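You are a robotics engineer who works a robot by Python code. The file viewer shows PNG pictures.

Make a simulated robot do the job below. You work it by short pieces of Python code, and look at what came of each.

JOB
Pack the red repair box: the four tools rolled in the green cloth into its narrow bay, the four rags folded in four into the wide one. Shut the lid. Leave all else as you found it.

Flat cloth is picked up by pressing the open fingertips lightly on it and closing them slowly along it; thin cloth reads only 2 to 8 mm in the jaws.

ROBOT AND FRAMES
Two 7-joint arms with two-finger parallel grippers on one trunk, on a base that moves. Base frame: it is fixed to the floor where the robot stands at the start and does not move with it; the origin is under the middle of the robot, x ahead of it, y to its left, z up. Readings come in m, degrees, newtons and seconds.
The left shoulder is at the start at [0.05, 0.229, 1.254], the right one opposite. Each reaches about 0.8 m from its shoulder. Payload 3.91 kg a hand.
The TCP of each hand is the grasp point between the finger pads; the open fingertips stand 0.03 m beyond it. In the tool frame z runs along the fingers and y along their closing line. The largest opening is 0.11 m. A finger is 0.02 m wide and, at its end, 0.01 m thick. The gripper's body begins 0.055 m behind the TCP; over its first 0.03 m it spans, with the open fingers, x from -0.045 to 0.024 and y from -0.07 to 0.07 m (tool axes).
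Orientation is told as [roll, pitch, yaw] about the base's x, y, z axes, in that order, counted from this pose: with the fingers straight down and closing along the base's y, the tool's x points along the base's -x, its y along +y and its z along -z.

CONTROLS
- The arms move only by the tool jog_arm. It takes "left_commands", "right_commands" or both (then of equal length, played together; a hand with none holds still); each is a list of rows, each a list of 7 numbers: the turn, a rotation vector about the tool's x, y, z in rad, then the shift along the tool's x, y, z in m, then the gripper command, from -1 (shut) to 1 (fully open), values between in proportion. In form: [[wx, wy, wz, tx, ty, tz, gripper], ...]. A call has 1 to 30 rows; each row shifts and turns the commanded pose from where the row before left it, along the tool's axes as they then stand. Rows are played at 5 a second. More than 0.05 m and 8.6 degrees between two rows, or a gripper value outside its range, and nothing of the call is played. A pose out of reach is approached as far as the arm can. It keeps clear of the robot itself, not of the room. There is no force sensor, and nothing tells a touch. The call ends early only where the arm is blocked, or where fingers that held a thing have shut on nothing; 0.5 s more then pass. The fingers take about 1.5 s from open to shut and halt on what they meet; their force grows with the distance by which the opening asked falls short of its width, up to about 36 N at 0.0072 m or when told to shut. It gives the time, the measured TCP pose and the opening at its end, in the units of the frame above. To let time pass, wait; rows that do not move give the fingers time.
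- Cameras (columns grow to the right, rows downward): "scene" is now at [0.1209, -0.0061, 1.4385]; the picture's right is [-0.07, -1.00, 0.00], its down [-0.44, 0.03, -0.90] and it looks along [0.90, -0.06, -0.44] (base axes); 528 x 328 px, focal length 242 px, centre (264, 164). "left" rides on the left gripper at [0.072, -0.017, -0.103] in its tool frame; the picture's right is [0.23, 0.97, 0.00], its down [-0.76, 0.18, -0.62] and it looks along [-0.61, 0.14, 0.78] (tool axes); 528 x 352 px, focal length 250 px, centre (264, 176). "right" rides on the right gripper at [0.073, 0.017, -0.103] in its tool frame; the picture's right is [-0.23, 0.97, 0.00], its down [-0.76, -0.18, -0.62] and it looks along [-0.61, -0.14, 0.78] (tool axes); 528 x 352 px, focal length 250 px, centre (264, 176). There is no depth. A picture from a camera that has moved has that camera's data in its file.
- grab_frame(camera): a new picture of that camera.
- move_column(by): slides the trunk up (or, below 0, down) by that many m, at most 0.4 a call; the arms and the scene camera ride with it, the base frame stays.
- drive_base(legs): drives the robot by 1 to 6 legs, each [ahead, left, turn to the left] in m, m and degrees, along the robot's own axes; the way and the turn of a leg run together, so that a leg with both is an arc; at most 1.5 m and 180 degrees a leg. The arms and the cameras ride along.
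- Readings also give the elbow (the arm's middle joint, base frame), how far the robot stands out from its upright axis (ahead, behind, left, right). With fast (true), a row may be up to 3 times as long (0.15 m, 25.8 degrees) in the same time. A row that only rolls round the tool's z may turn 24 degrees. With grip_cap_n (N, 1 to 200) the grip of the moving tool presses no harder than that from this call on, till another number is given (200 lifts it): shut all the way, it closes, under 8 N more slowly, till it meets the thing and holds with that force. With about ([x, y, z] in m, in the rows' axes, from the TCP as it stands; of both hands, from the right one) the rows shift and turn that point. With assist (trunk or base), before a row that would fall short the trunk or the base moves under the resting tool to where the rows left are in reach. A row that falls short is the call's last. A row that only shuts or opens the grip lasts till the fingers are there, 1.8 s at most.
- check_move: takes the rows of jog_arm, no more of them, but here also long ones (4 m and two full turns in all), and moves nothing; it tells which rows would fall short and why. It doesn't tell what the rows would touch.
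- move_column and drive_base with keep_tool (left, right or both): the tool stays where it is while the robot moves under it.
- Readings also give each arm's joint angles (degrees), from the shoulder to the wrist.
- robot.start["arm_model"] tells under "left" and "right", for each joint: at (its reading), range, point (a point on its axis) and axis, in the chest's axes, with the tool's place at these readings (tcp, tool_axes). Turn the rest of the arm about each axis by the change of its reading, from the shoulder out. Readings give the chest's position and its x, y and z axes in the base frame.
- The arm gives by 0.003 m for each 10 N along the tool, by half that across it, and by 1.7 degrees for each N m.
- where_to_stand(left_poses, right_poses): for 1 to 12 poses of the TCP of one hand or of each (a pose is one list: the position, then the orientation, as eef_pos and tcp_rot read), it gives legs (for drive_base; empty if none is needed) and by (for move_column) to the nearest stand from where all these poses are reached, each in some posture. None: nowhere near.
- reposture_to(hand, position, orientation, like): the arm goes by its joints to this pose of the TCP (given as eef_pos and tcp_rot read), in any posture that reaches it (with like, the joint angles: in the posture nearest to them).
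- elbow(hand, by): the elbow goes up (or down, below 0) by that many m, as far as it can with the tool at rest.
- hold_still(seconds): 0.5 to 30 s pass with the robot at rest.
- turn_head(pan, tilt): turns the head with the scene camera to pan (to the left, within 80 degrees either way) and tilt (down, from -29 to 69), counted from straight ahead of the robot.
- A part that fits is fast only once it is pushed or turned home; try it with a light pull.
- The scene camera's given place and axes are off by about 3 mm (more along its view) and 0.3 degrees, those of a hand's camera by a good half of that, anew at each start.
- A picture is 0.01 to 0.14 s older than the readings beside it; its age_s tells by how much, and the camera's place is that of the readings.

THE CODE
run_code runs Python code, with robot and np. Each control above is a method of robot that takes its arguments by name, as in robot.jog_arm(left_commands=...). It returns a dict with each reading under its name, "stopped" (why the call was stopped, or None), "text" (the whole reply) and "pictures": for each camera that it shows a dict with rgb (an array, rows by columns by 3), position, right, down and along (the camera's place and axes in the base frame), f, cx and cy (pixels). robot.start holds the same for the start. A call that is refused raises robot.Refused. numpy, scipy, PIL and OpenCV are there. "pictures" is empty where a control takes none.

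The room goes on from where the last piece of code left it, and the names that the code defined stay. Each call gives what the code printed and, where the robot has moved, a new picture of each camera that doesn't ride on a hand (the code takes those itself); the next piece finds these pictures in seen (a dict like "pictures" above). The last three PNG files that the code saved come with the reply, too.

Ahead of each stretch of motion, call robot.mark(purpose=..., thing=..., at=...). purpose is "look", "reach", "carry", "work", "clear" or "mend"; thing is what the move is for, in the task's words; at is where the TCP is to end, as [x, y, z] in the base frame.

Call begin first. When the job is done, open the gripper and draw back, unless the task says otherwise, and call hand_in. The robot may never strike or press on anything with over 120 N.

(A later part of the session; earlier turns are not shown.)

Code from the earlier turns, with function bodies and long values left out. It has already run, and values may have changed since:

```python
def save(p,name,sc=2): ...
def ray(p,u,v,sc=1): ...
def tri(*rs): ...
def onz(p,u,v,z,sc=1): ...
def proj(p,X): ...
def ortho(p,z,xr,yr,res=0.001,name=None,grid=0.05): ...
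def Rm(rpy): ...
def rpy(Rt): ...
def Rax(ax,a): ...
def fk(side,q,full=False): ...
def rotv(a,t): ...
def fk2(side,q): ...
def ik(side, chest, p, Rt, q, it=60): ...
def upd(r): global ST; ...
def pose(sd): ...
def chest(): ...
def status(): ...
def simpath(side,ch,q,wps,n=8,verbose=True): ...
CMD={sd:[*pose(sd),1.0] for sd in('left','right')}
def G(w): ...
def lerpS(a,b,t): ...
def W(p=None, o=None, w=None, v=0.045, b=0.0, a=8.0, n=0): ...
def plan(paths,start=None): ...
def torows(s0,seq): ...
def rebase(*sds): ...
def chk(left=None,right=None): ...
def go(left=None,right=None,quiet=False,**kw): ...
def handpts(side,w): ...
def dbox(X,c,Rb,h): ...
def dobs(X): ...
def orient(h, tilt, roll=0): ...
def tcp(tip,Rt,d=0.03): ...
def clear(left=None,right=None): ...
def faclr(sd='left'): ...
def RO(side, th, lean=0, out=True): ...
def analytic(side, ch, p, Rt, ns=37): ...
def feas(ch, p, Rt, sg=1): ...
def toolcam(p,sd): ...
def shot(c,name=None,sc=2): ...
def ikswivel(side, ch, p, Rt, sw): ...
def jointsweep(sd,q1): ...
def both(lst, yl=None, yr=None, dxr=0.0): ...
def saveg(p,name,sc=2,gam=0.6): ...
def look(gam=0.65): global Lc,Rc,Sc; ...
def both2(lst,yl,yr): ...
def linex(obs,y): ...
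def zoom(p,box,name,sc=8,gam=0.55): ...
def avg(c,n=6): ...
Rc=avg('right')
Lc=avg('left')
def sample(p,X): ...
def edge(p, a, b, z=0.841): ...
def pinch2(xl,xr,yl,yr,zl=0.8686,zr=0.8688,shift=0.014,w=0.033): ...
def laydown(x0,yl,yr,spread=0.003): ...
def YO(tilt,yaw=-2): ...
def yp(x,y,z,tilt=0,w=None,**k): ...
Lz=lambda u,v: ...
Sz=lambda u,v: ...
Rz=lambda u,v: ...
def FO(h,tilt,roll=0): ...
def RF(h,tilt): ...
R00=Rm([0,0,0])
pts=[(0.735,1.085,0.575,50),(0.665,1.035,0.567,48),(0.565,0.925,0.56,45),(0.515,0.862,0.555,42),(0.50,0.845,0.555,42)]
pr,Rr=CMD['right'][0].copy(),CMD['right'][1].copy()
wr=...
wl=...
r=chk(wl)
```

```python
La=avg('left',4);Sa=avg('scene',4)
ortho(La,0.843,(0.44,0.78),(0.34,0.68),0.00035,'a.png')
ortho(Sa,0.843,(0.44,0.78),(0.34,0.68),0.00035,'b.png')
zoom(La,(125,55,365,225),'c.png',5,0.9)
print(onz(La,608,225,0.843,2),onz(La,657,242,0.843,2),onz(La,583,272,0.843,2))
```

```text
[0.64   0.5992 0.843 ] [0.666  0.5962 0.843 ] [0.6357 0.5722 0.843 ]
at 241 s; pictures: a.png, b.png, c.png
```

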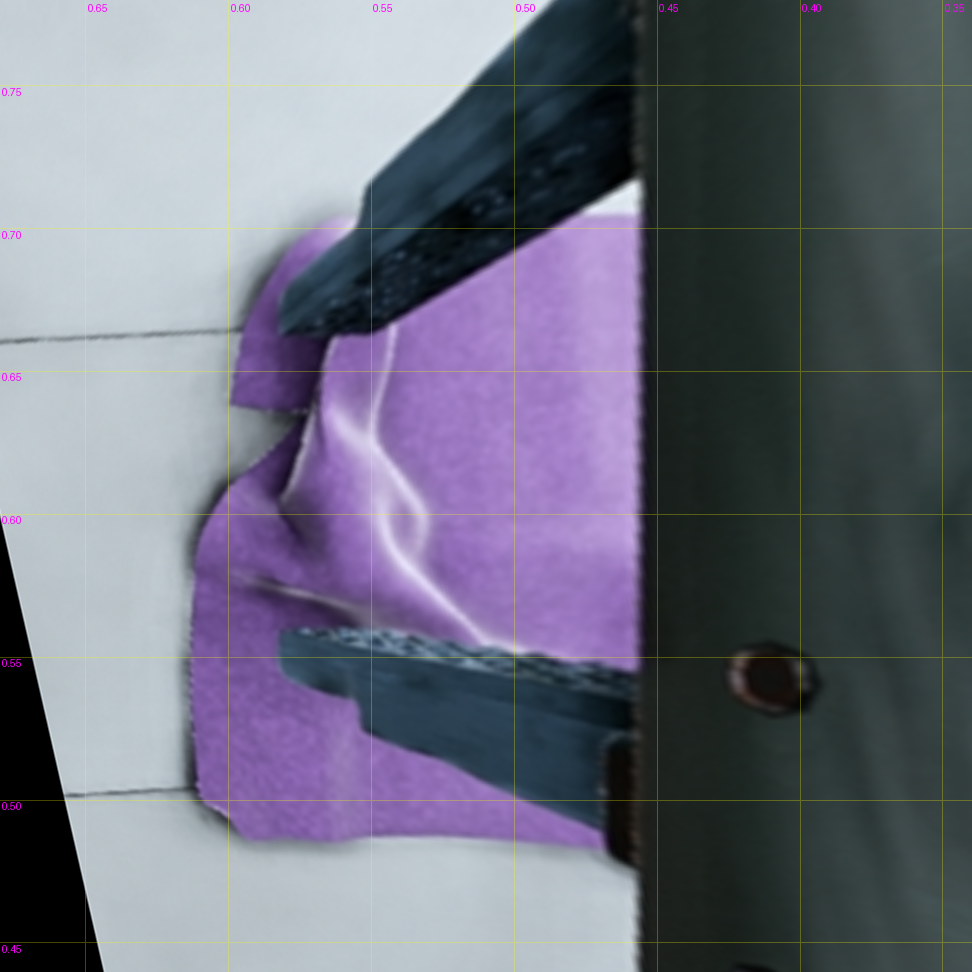

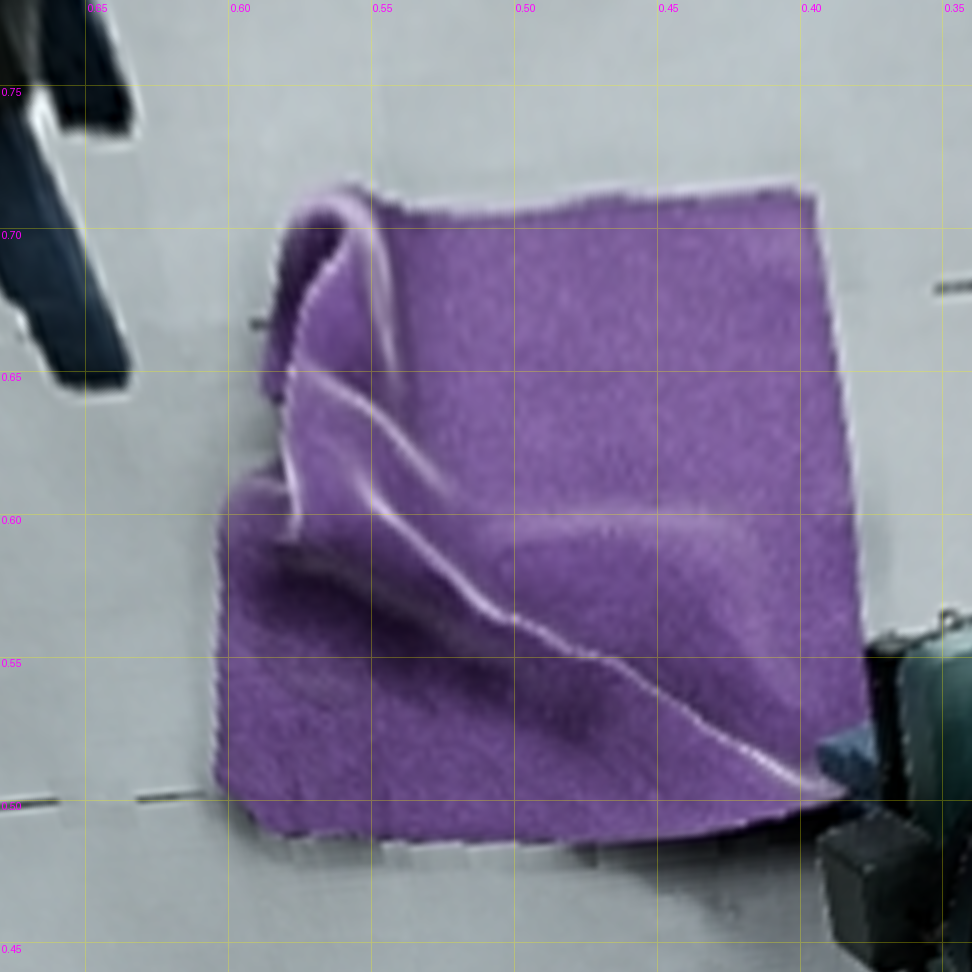

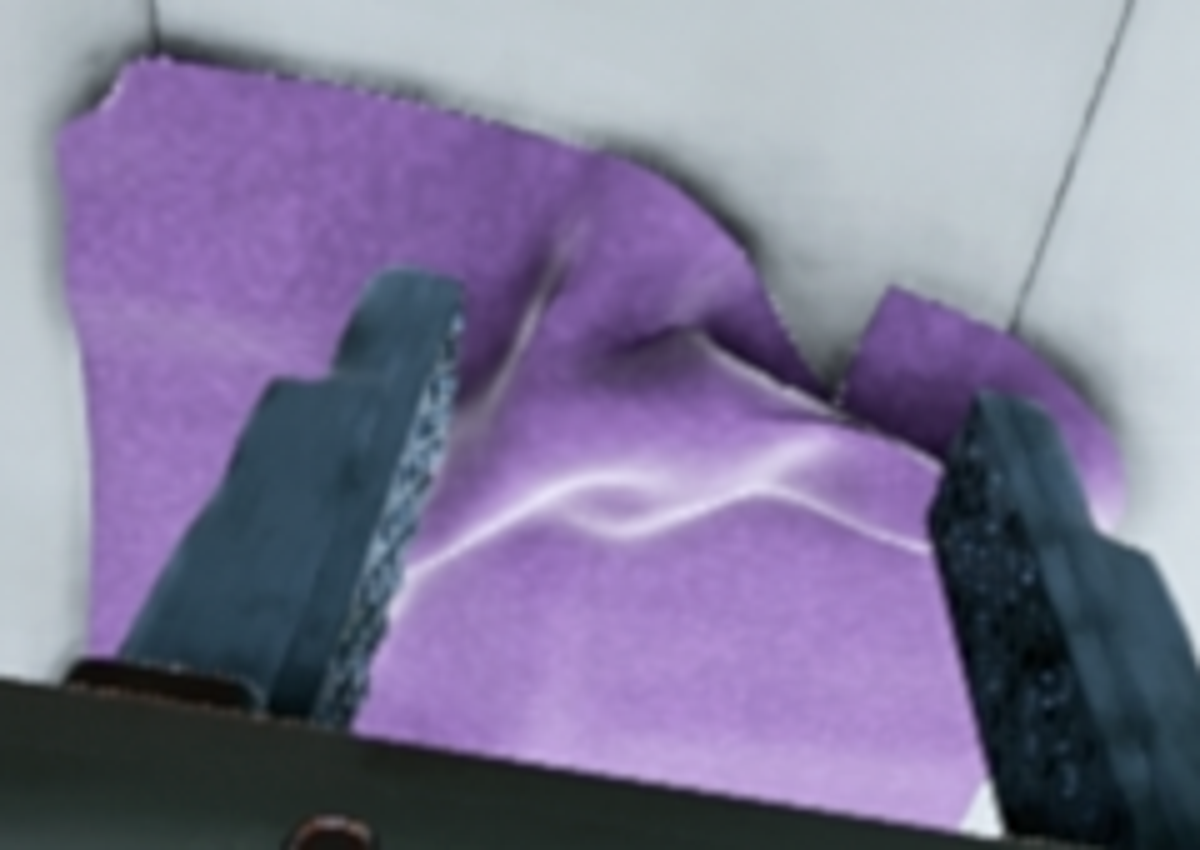

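```python
Ry=lambda a:Rm([0,0,a])
wl=[W([0.653,0.597,0.90],Ry(-80),0.0,v=0.025,b=0.01),W([0.653,0.595,0.878],Ry(-80),0.0,v=0.012,b=0.003),W([0.653,0.595,0.8686],Ry(-80),0.0,v=0.006)]
r=chk(wl)
robot.mark(purpose='reach',thing='purple rag',at=[0.653,0.595,0.869])
go(wl)
e=pose('left')[0][2]-0.8686;print(e)
if 0.0003<e<0.004:
    robot.mark(purpose='work',thing='purple rag',at=[0.714,0.627,0.869])
    go([W([0.672,0.622,0.8688],Ry(-110),None,v=0.012,b=0.015),W([0.714,0.629,0.8688],Ry(-145),None,v=0.012)])
look(0.7)
```

```text
rows 7 | every row is in reach
left rows 7 [0.6528 0.5944 0.8695] [0.1, 0.1, -80.2] err mm [-0.2 -0.6  0.9] deg 0.2 w 0.0 q [100.2, 26.5, -119.0, 85.9, 101.6, -66.8, -25.0] elb [0.4781, 0.8102, 1.1738] cz 1.1332 t 242.5
0.0009000000000000119
left rows 9 [0.7141 0.6289 0.8694] [0.0, -0.3, -145.3] err mm [ 0.1 -0.1  0.6] deg 0.4 w 0.0 q [94.3, 24.8, -112.9, 67.6, 102.5, -72.2, -104.8] elb [0.4849, 0.8009, 1.1469] cz 1.1332 t 244.6
at 245 s; pictures: scene, a.png, b.png, c.png
```

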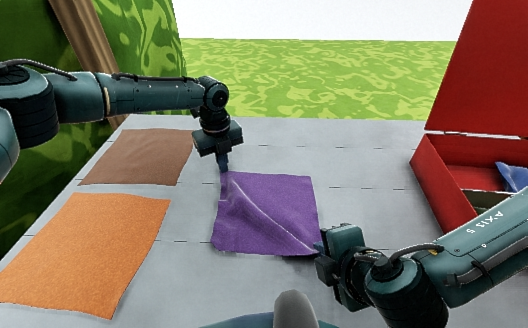

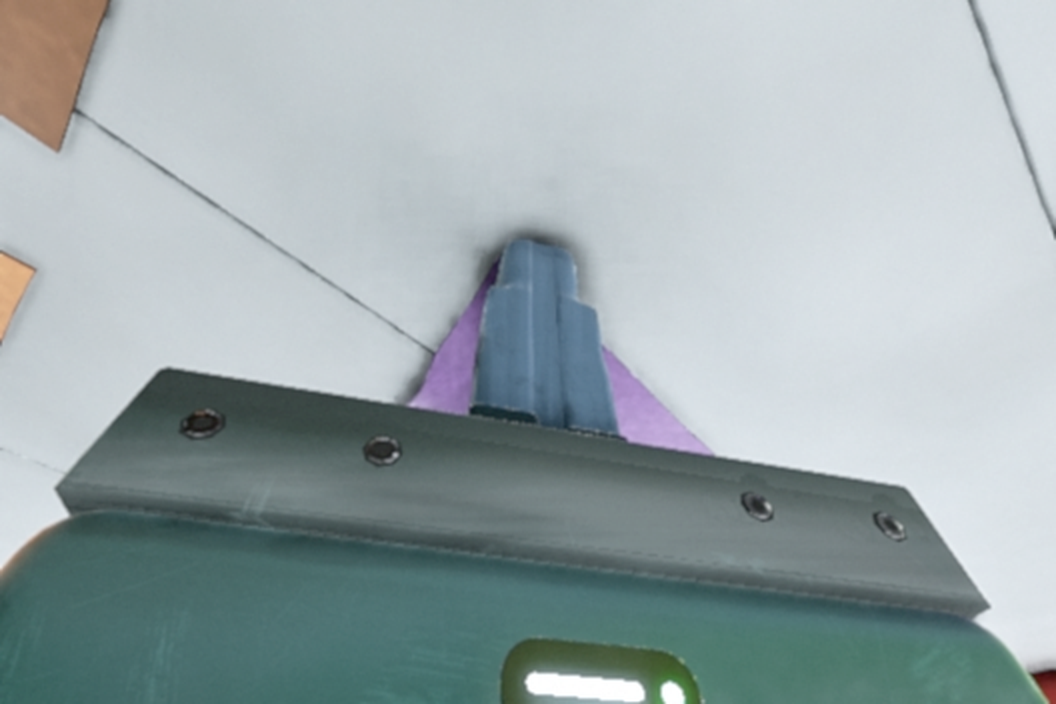

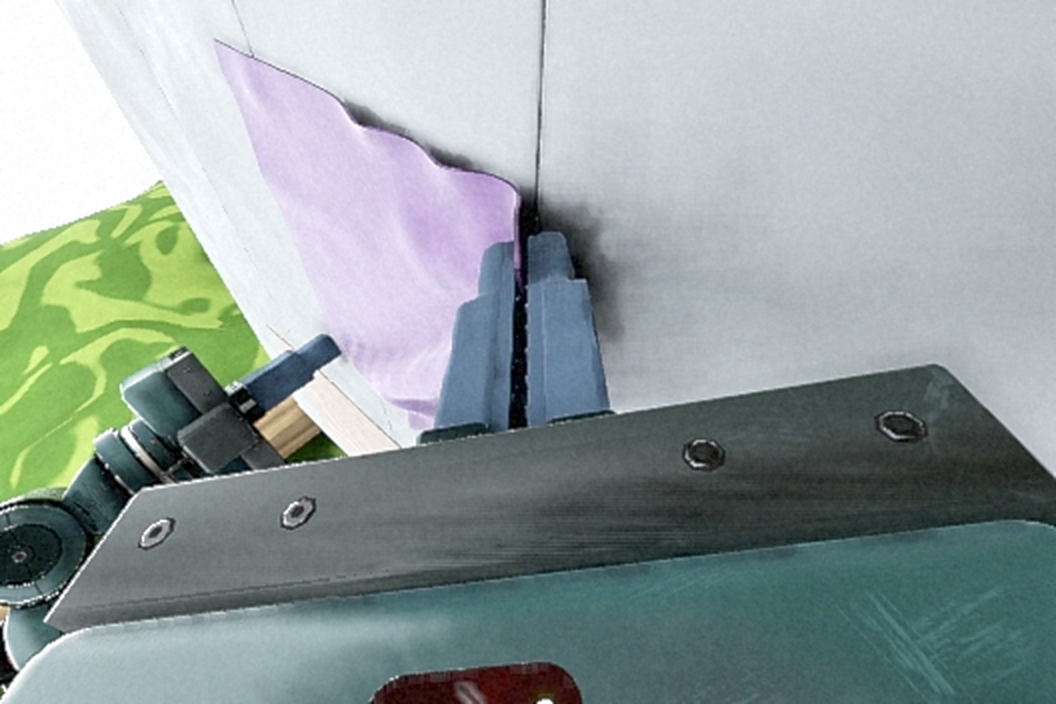

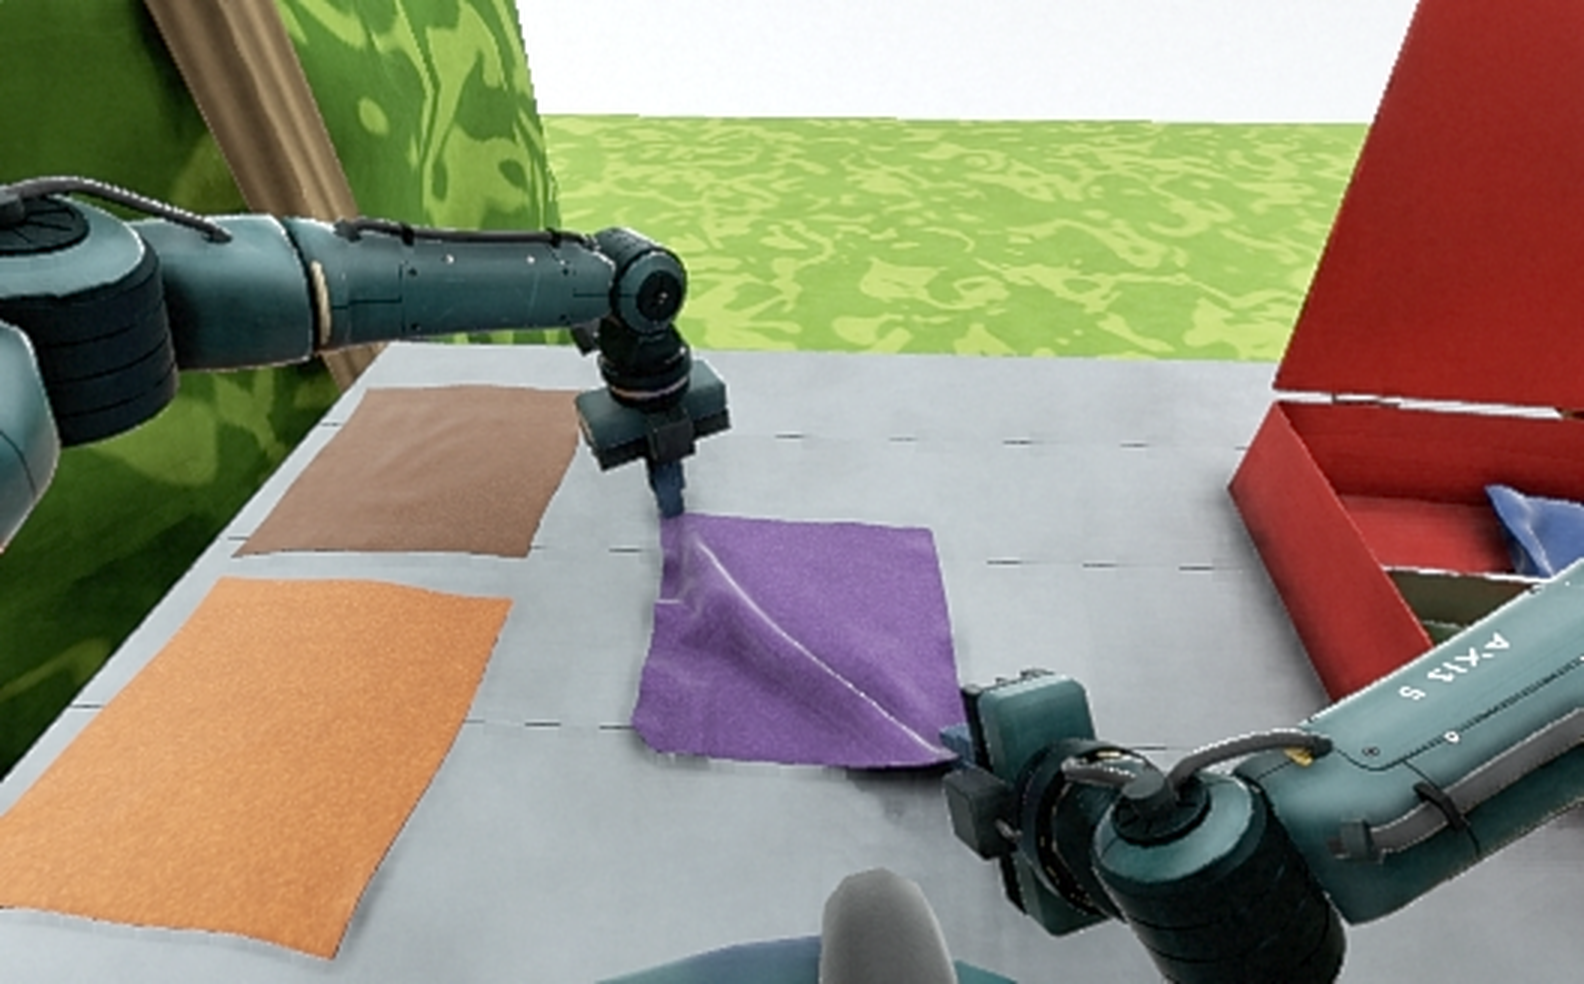

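```python
pr,Rr=CMD['right'][0].copy(),CMD['right'][1].copy()
wl=[W([0.714,0.629,0.885],Ry(-145),0.014,n=2),W([0.69,0.625,0.925],Ry(-128),0.035,b=0.02,v=0.025),W([0.605,0.59,0.95],RO('left',0),0.06,v=0.03)]
wr=[W(pr+[0,0,0.003],Rr,0.014),W(tcp([0.497,0.352,0.885],RF(18,28)),RF(18,28),0.03),W([0.60,0.405,0.95],RO('right',0),0.06)]
r=chk(wl,wr);clear(wl,wr)
if 'every row' in r['text']:
    robot.mark(purpose='reach',thing='purple rag',at=[0.605,0.59,0.95])
    go(wl,wr)
La=avg('left',3);Sa=avg('scene',3);Ra=avg('right',3)
ortho(La,0.842,(0.44,0.78),(0.34,0.68),0.0004,'a.png')
ortho(Ra,0.842,(0.44,0.78),(0.34,0.68),0.0004,'b.png')
ortho(Sa,0.842,(0.44,0.78),(0.34,0.68),0.0004,'c.png')
```

```text
rows 9 | every row is in reach
left box clr 0.427 at row 8/9 body over table 0.092 tips 0.0069
right box clr 0.136 at row 3/9 body over table 0.038 tips 0.0046
left rows 9 [0.6049 0.5901 0.9496] [0.3, -0.2, -89.8] err mm [-0.1  0.1 -0.4] deg 0.4 w 0.0595 q [110.3, 32.3, -115.5, 100.4, 104.6, -73.1, -27.1] elb [0.4538, 0.8379, 1.2199] cz 1.1341 t 247.1
right rows 9 [0.6002 0.4047 0.9512] [0.4, 0.2, 90.1] err mm [ 0.2 -0.3  1.2] deg 0.5 w 0.0598 q [109.2, 19.1, -113.6, 93.9, 108.1, -72.9, -22.4] elb [0.4749, 0.146, 1.2248] cz 1.1341 t 247.1
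at 247 s; pictures: scene, a.png, b.png, c.png
```

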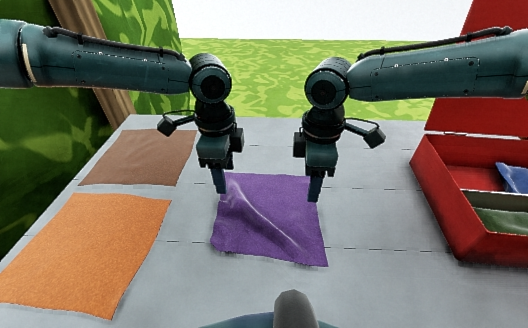

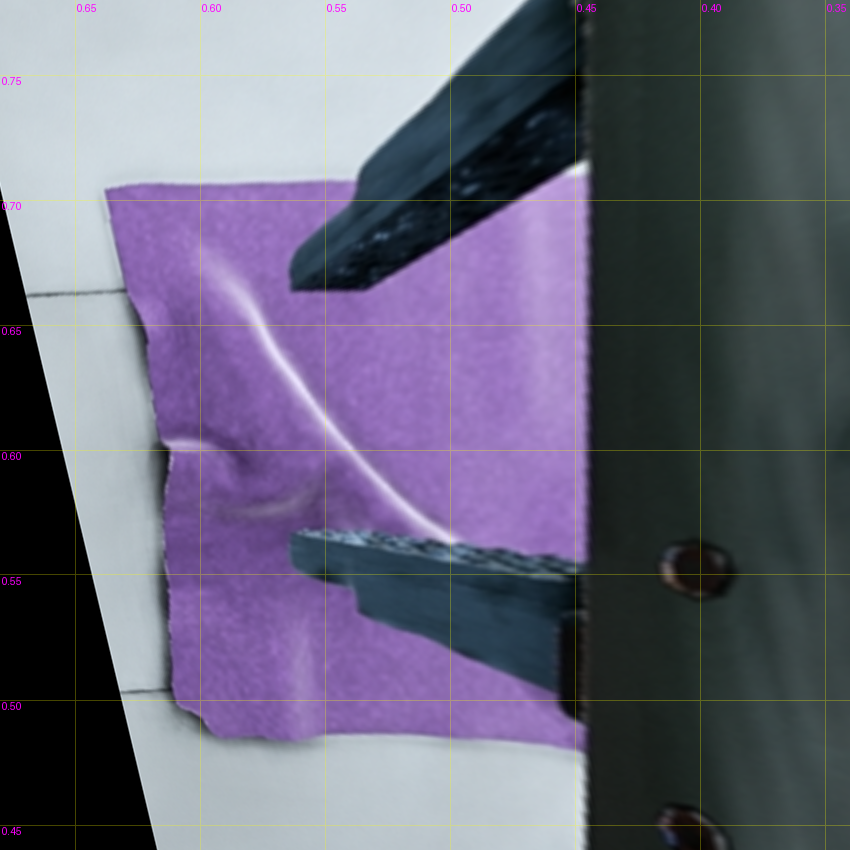

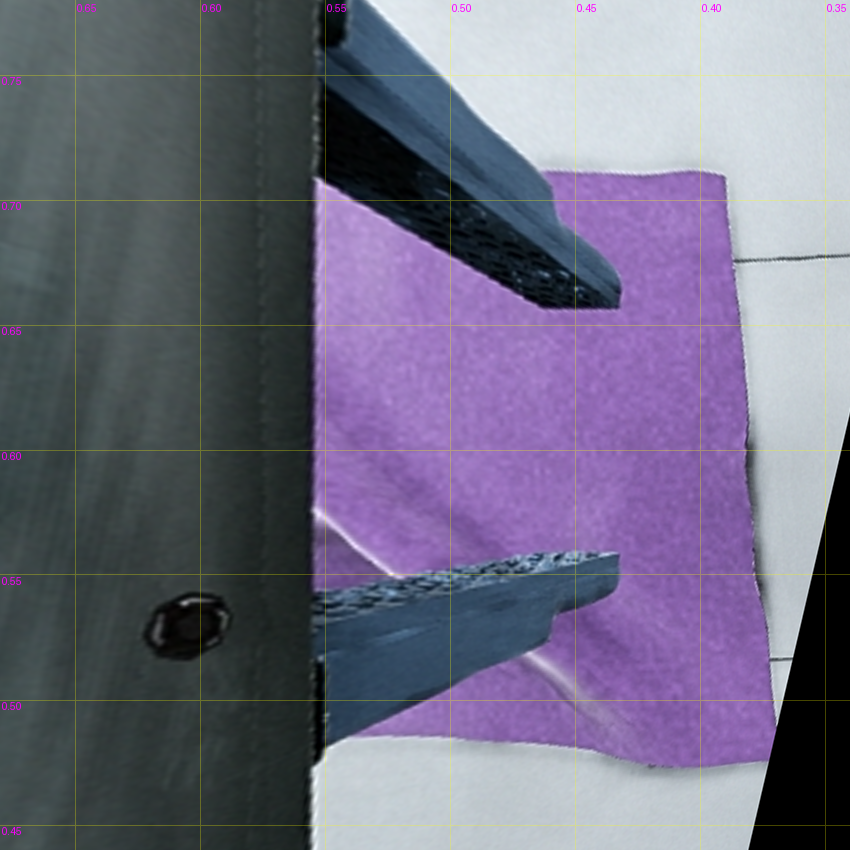

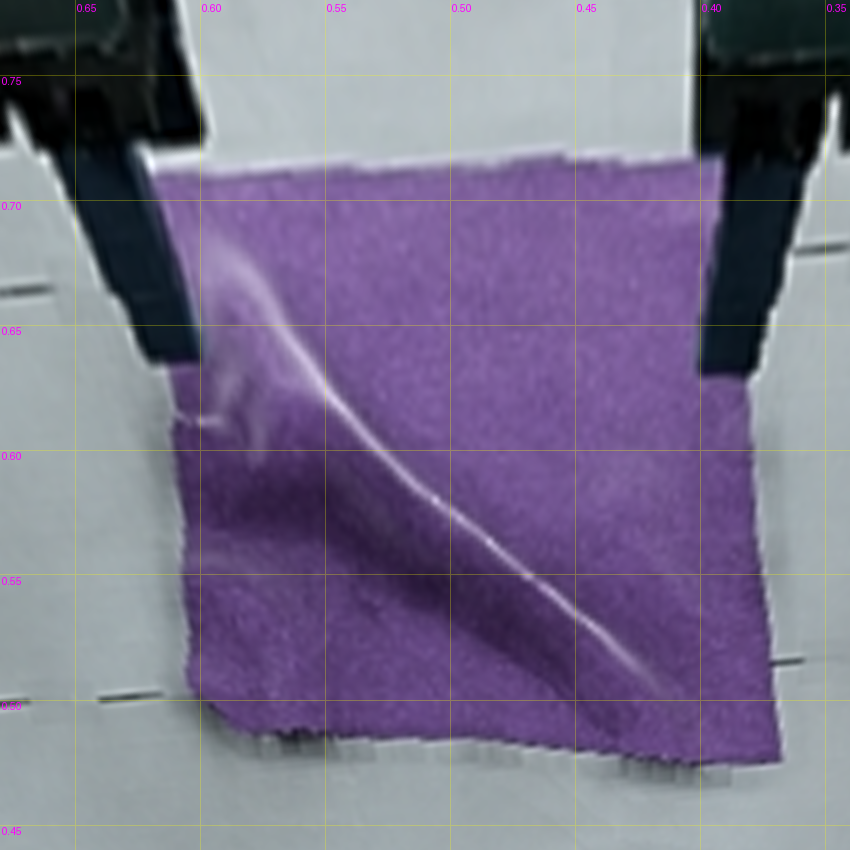

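```python
def pinch2(pl,pr_,z=0.8682,w0=0.06,yawl=-90,yawr=90):
    a,b=Rm([0,0,yawl]),Rm([0,0,yawr])
    go([W([*pl,0.879],a,w0,v=0.03,b=0.004),W([*pl,z],a,w0,v=0.006)],[W([*pr_,0.879],b,w0),W([*pr_,z],b,w0)])
    el,er=pose('left')[0][2]-z,pose('right')[0][2]-z
    print('press err',el,er)
    if min(el,er)>0.0006 and max(el,er)<0.005:
        c=[W(w=0.04,n=5),W(w=0.018,n=3),W(w=0.0)]
        go(c,c)
robot.mark(purpose='reach',thing='purple rag',at=[0.598,0.584,0.868])
pinch2((0.598,0.584),(0.592,0.418),z=0.868)
look(0.7)
```

```text
left rows 5 [0.5981 0.5834 0.8694] [0.1, -0.1, -89.9] err mm [ 0.1 -0.6  1.4] deg 0.2 w 0.0598 q [102.7, 29.3, -120.6, 99.6, 97.8, -64.5, -23.8] elb [0.47, 0.824, 1.186] cz 1.134 t 248.4
right rows 5 [0.5919 0.4176 0.8696] [0.1, 0.1, 90.0] err mm [-0.1 -0.4  1.6] deg 0.1 w 0.0598 q [102.1, 14.9, -119.3, 93.0, 101.7, -63.9, -18.2] elb [0.49, 0.1669, 1.1879] cz 1.134 t 248.4
press err 0.0013999999999999568 0.0016000000000000458
left rows 9 [0.5979 0.583  0.8694] [0.1, 0.1, -89.8] err mm [-0.1 -1.   1.4] deg 0.2 w 0.0025 q [102.7, 29.2, -120.5, 99.7, 97.6, -64.6, -23.5] elb [0.47, 0.824, 1.1849] cz 1.1338 t 252.6
right rows 9 [0.5919 0.4177 0.8697] [0.0, 0.0, 90.1] err mm [-0.1 -0.3  1.7] deg 0.1 w 0.0028 q [102.0, 15.0, -119.2, 93.1, 101.4, -63.9, -18.2] elb [0.4899, 0.166, 1.1881] cz 1.1338 t 252.6
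at 253 s; pictures: scene, a.png, b.png, c.png
```

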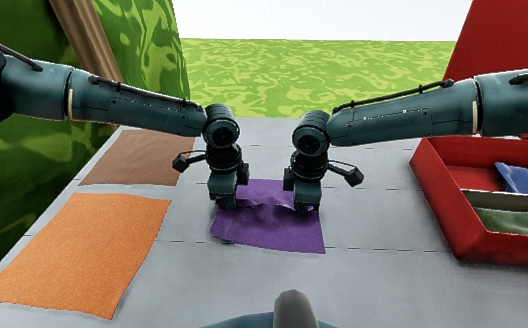

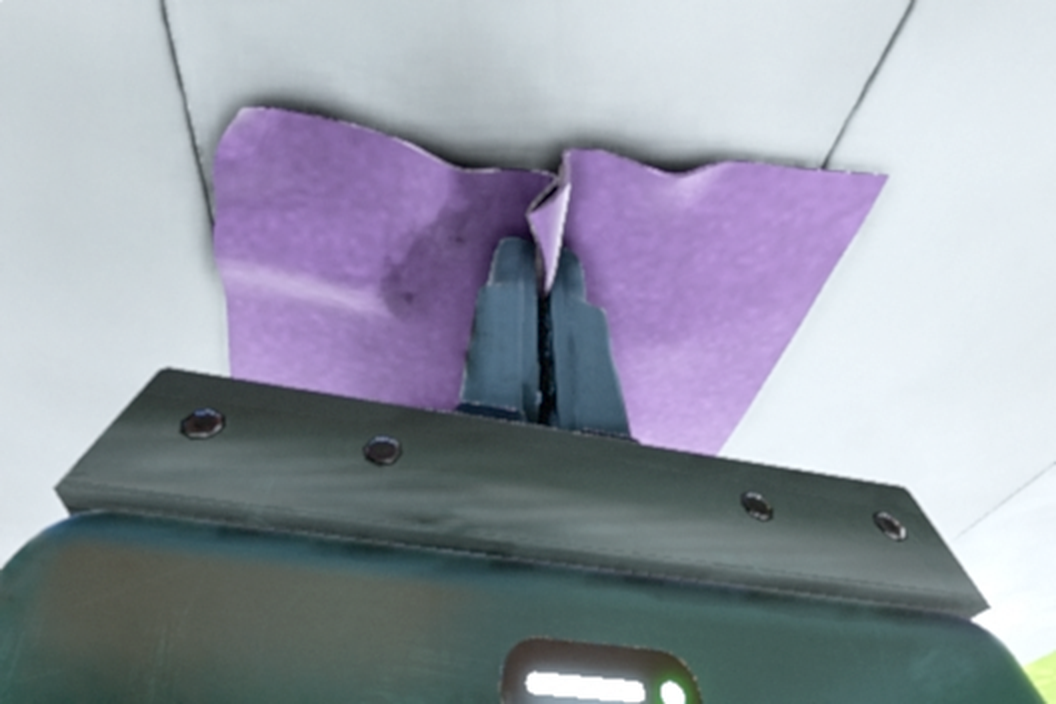

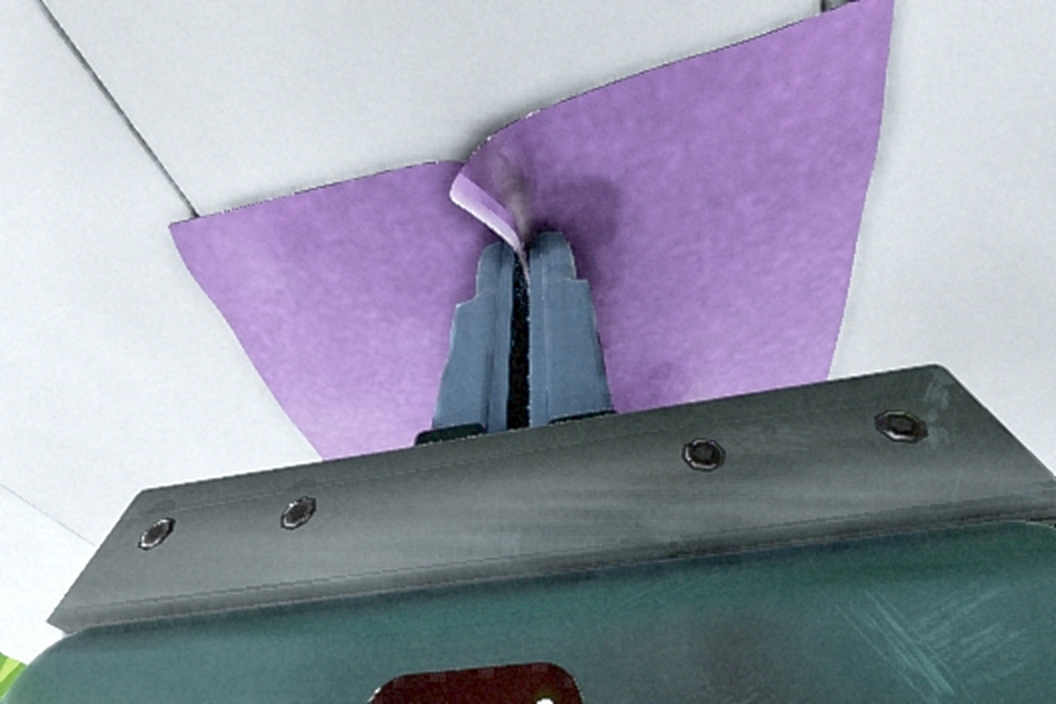

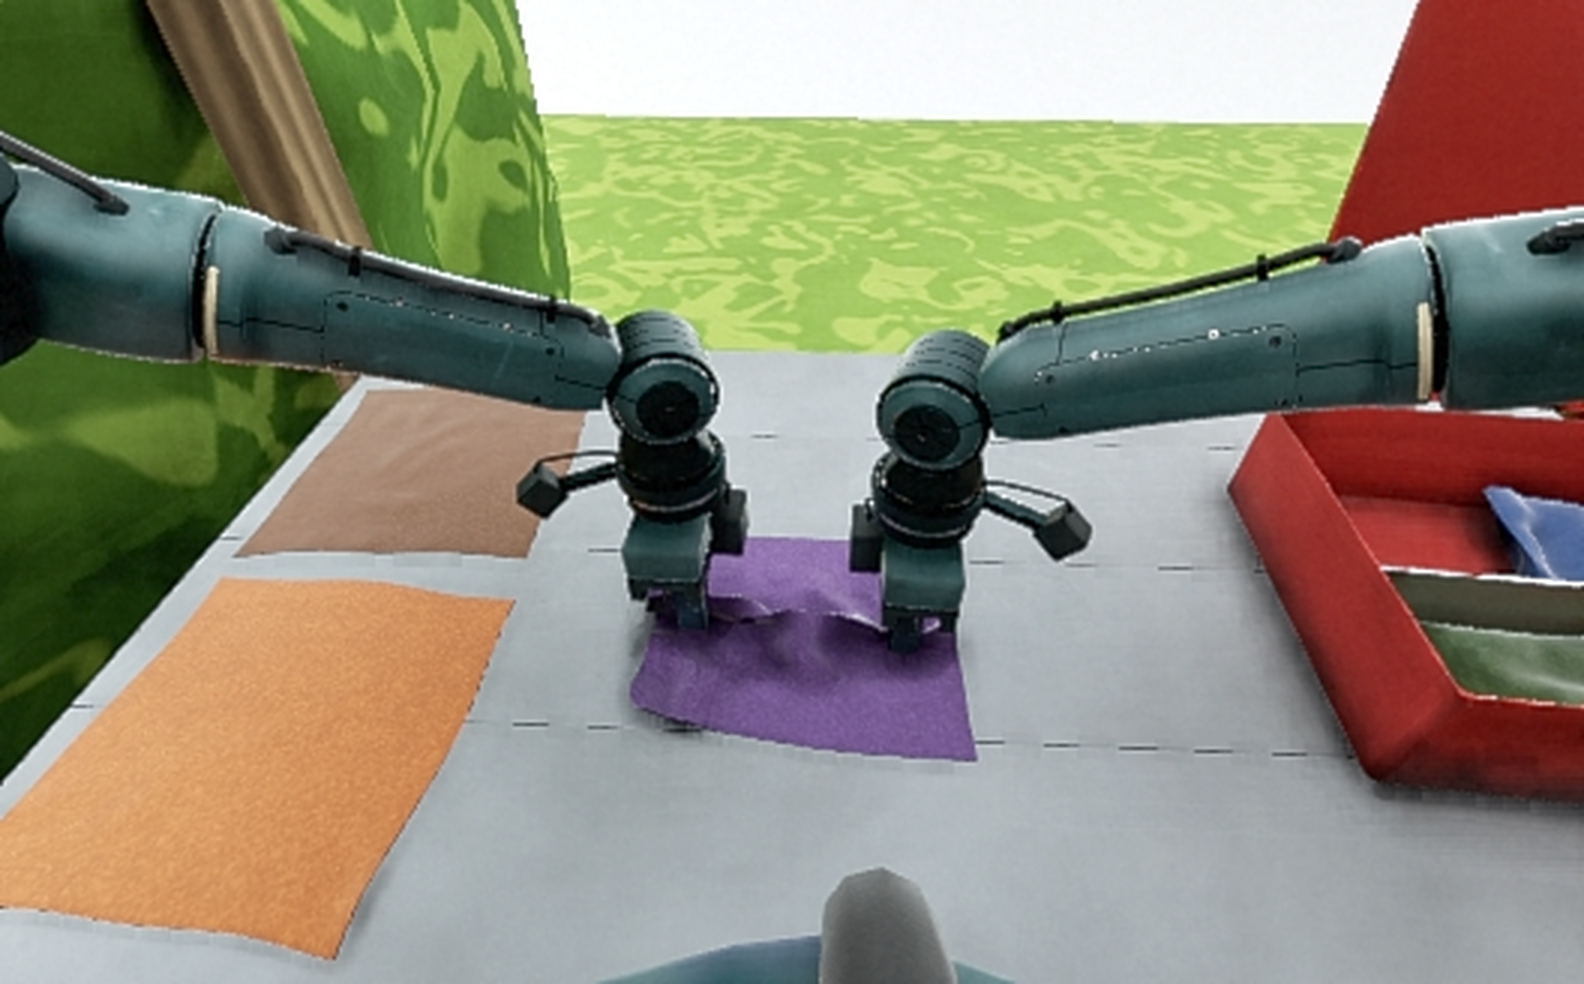

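```python
print('right far',onz(Rc,170,226,0.842,2),'near',onz(Rc,893,0,0.842,2),onz(Rc,850,290,0.842,2),onz(Rc,250,345,0.842,2))
print('left far',onz(Lc,887,175,0.842,2),'near',onz(Lc,216,150,0.842,2),onz(Lc,228,300,0.842,2),onz(Lc,800,310,0.842,2))
wl,wr=both2([((0.59,0.90),(0.588,0.90),0,None,dict(v=0.02,b=0.02)),((0.565,0.965),(0.565,0.965),0,None,dict(v=0.025))],0.587,0.414)
robot.mark(purpose='work',thing='purple rag',at=[0.565,0.587,0.995])
go(wl,wr)
look(0.6)
```

```text
right far [0.6825 0.3827 0.842 ] near [0.5027 0.3729 0.842 ] [0.4996 0.4458 0.842 ] [0.6845 0.4242 0.842 ]
left far [0.6789 0.6351 0.842 ] near [0.5104 0.6021 0.842 ] [0.5074 0.5558 0.842 ] [0.6804 0.5923 0.842 ]
left rows 6 [0.5649 0.5862 0.9946] [0.2, 0.0, -89.8] err mm [-0.1 -0.8 -0.4] deg 0.3 w 0.0025 q [117.3, 34.9, -113.8, 109.0, 108.9, -76.4, -22.1] elb [0.435, 0.8501, 1.2489] cz 1.1343 t 254.3
right rows 6 [0.5654 0.4133 0.9963] [-0.1, -0.1, 90.0] err mm [ 0.4 -0.7  1.3] deg 0.1 w 0.0028 q [115.8, 20.2, -111.3, 101.1, 112.2, -74.7, -17.3] elb [0.4609, 0.1399, 1.258] cz 1.1343 t 254.3
at 254 s; pictures: scene, a.png, b.png, c.png
```

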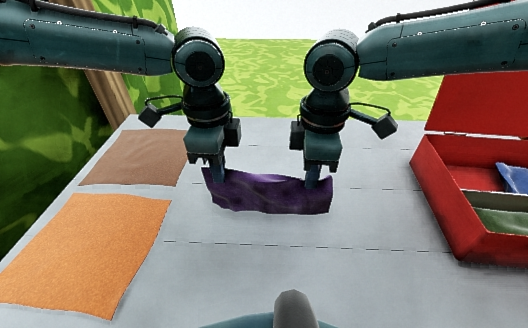

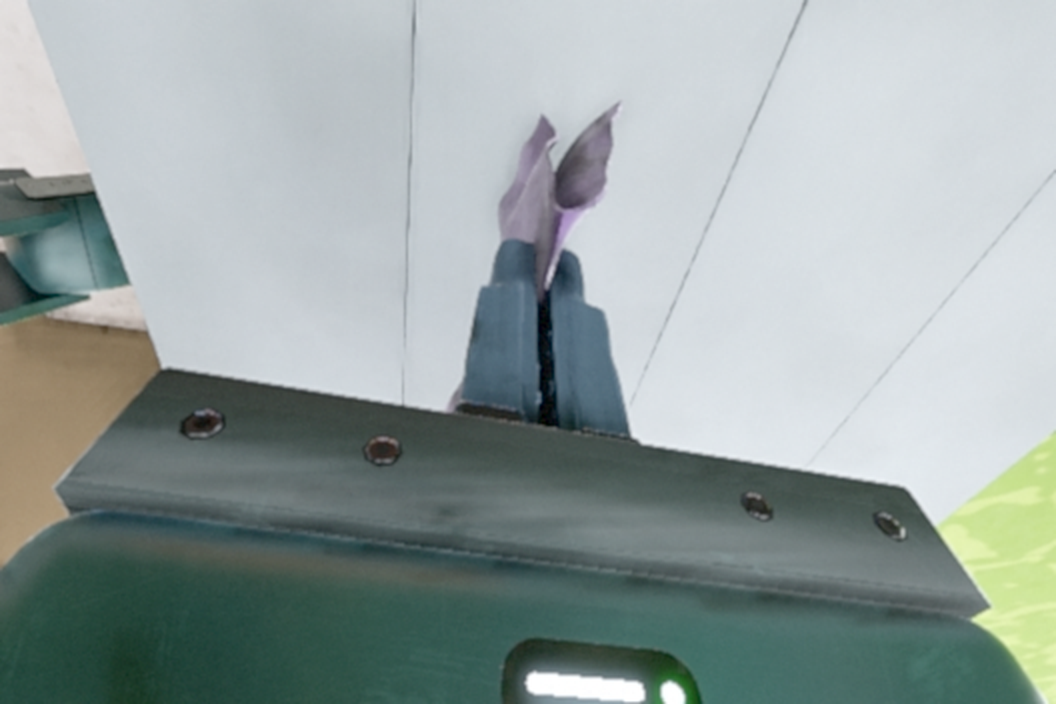

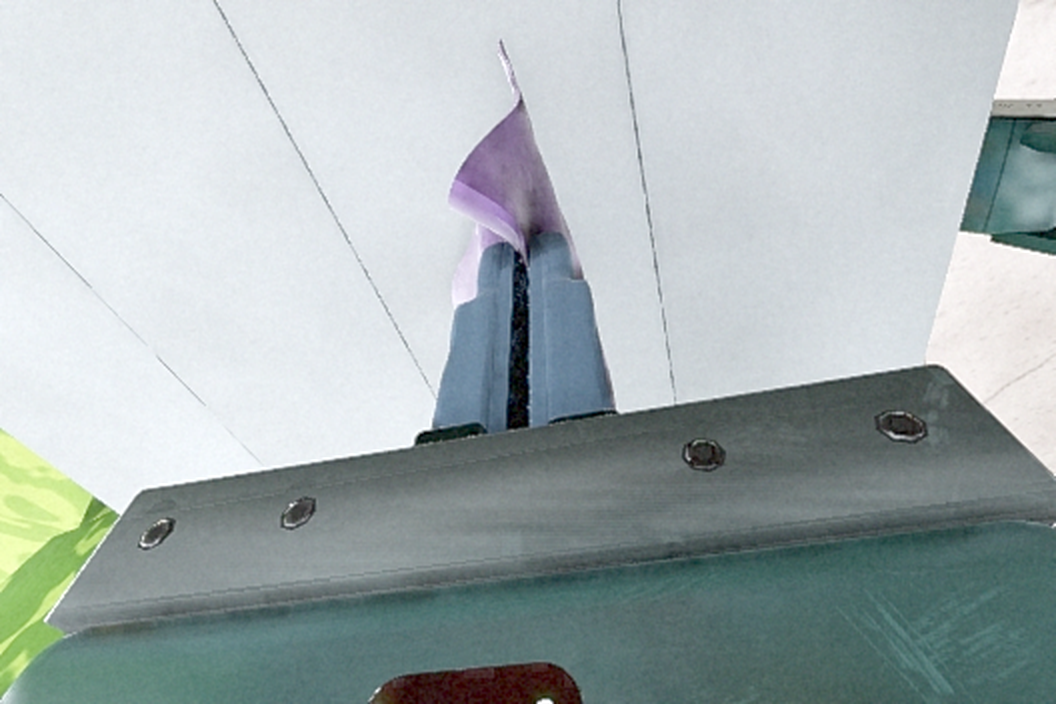

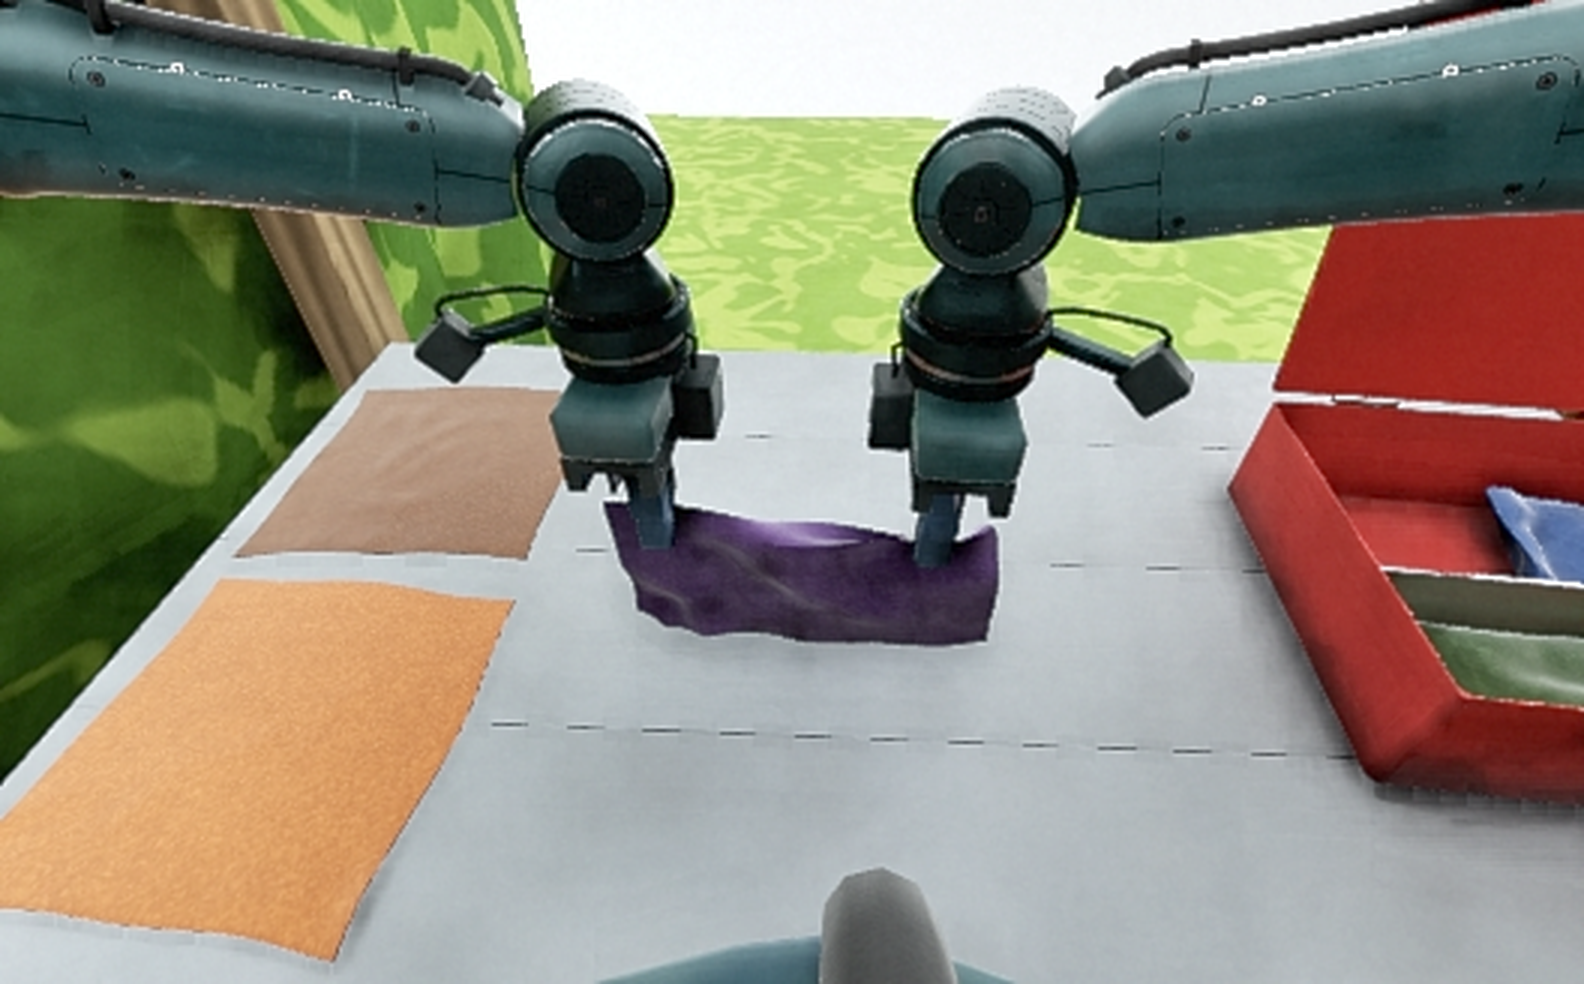

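```python
def laydown2(x0,yl,yr,sg=1,pre=None):
    k=dict(v=0.025,b=0.015)
    l=([(x0,0.95,0,None,dict(v=0.03,b=0.008))] if pre else [])+[(x0+sg*0.018,0.924,sg*5,None,k),(x0+sg*0.085,0.868,sg*20,None,k),(x0+sg*0.112,0.850,sg*28,None,dict(v=0.02)),(x0+sg*0.115,0.853,sg*28,0.018,dict(n=2)),(x0+sg*0.135,0.885,sg*20,0.025,dict(v=0.02,b=0.015))]
    return both(l,yl,yr)
wl,wr=laydown2(0.635,0.589,0.412,-1,True)
wl.append(W([0.53,0.70,0.98],RO('left',0),0.06,a=12));wr.append(W([0.57,0.495,0.95],Rm([0,0,0]),0.06))
r=chk(wl,wr);clear(wl,wr)
if 'every row' in r['text']:
    robot.mark(purpose='work',thing='purple rag',at=[0.51,0.589,0.877])
    go(wl,wr,fast=True)
look(0.7)
ortho(Sc,0.843,(0.44,0.74),(0.34,0.68),0.0004,'a.png')
```

```text
rows 22 | every row is in reach
left box clr 0.420 at row 9/22 body over table 0.057 tips 0.0041
right box clr 0.192 at row 8/22 body over table 0.057 tips 0.0041
left rows 22 [0.5297 0.7    0.9796] [0.0, -0.2, -90.2] err mm [-0.3  0.  -0.4] deg 0.3 w 0.0605 q [125.8, 56.0, -125.4, 120.6, 104.6, -76.5, -33.0] elb [0.3549, 0.9368, 1.2339] cz 1.134 t 261.3
right rows 22 [0.5697 0.4943 0.9514] [0.0, -0.1, -0.2] err mm [-0.3 -0.7  1.4] deg 0.2 w 0.0598 q [108.9, 5.5, -111.1, 89.7, 109.8, -72.0, 77.3] elb [0.4871, 0.2189, 1.2278] cz 1.134 t 261.3
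at 261 s; pictures: scene, b.png, c.png, a.png
```

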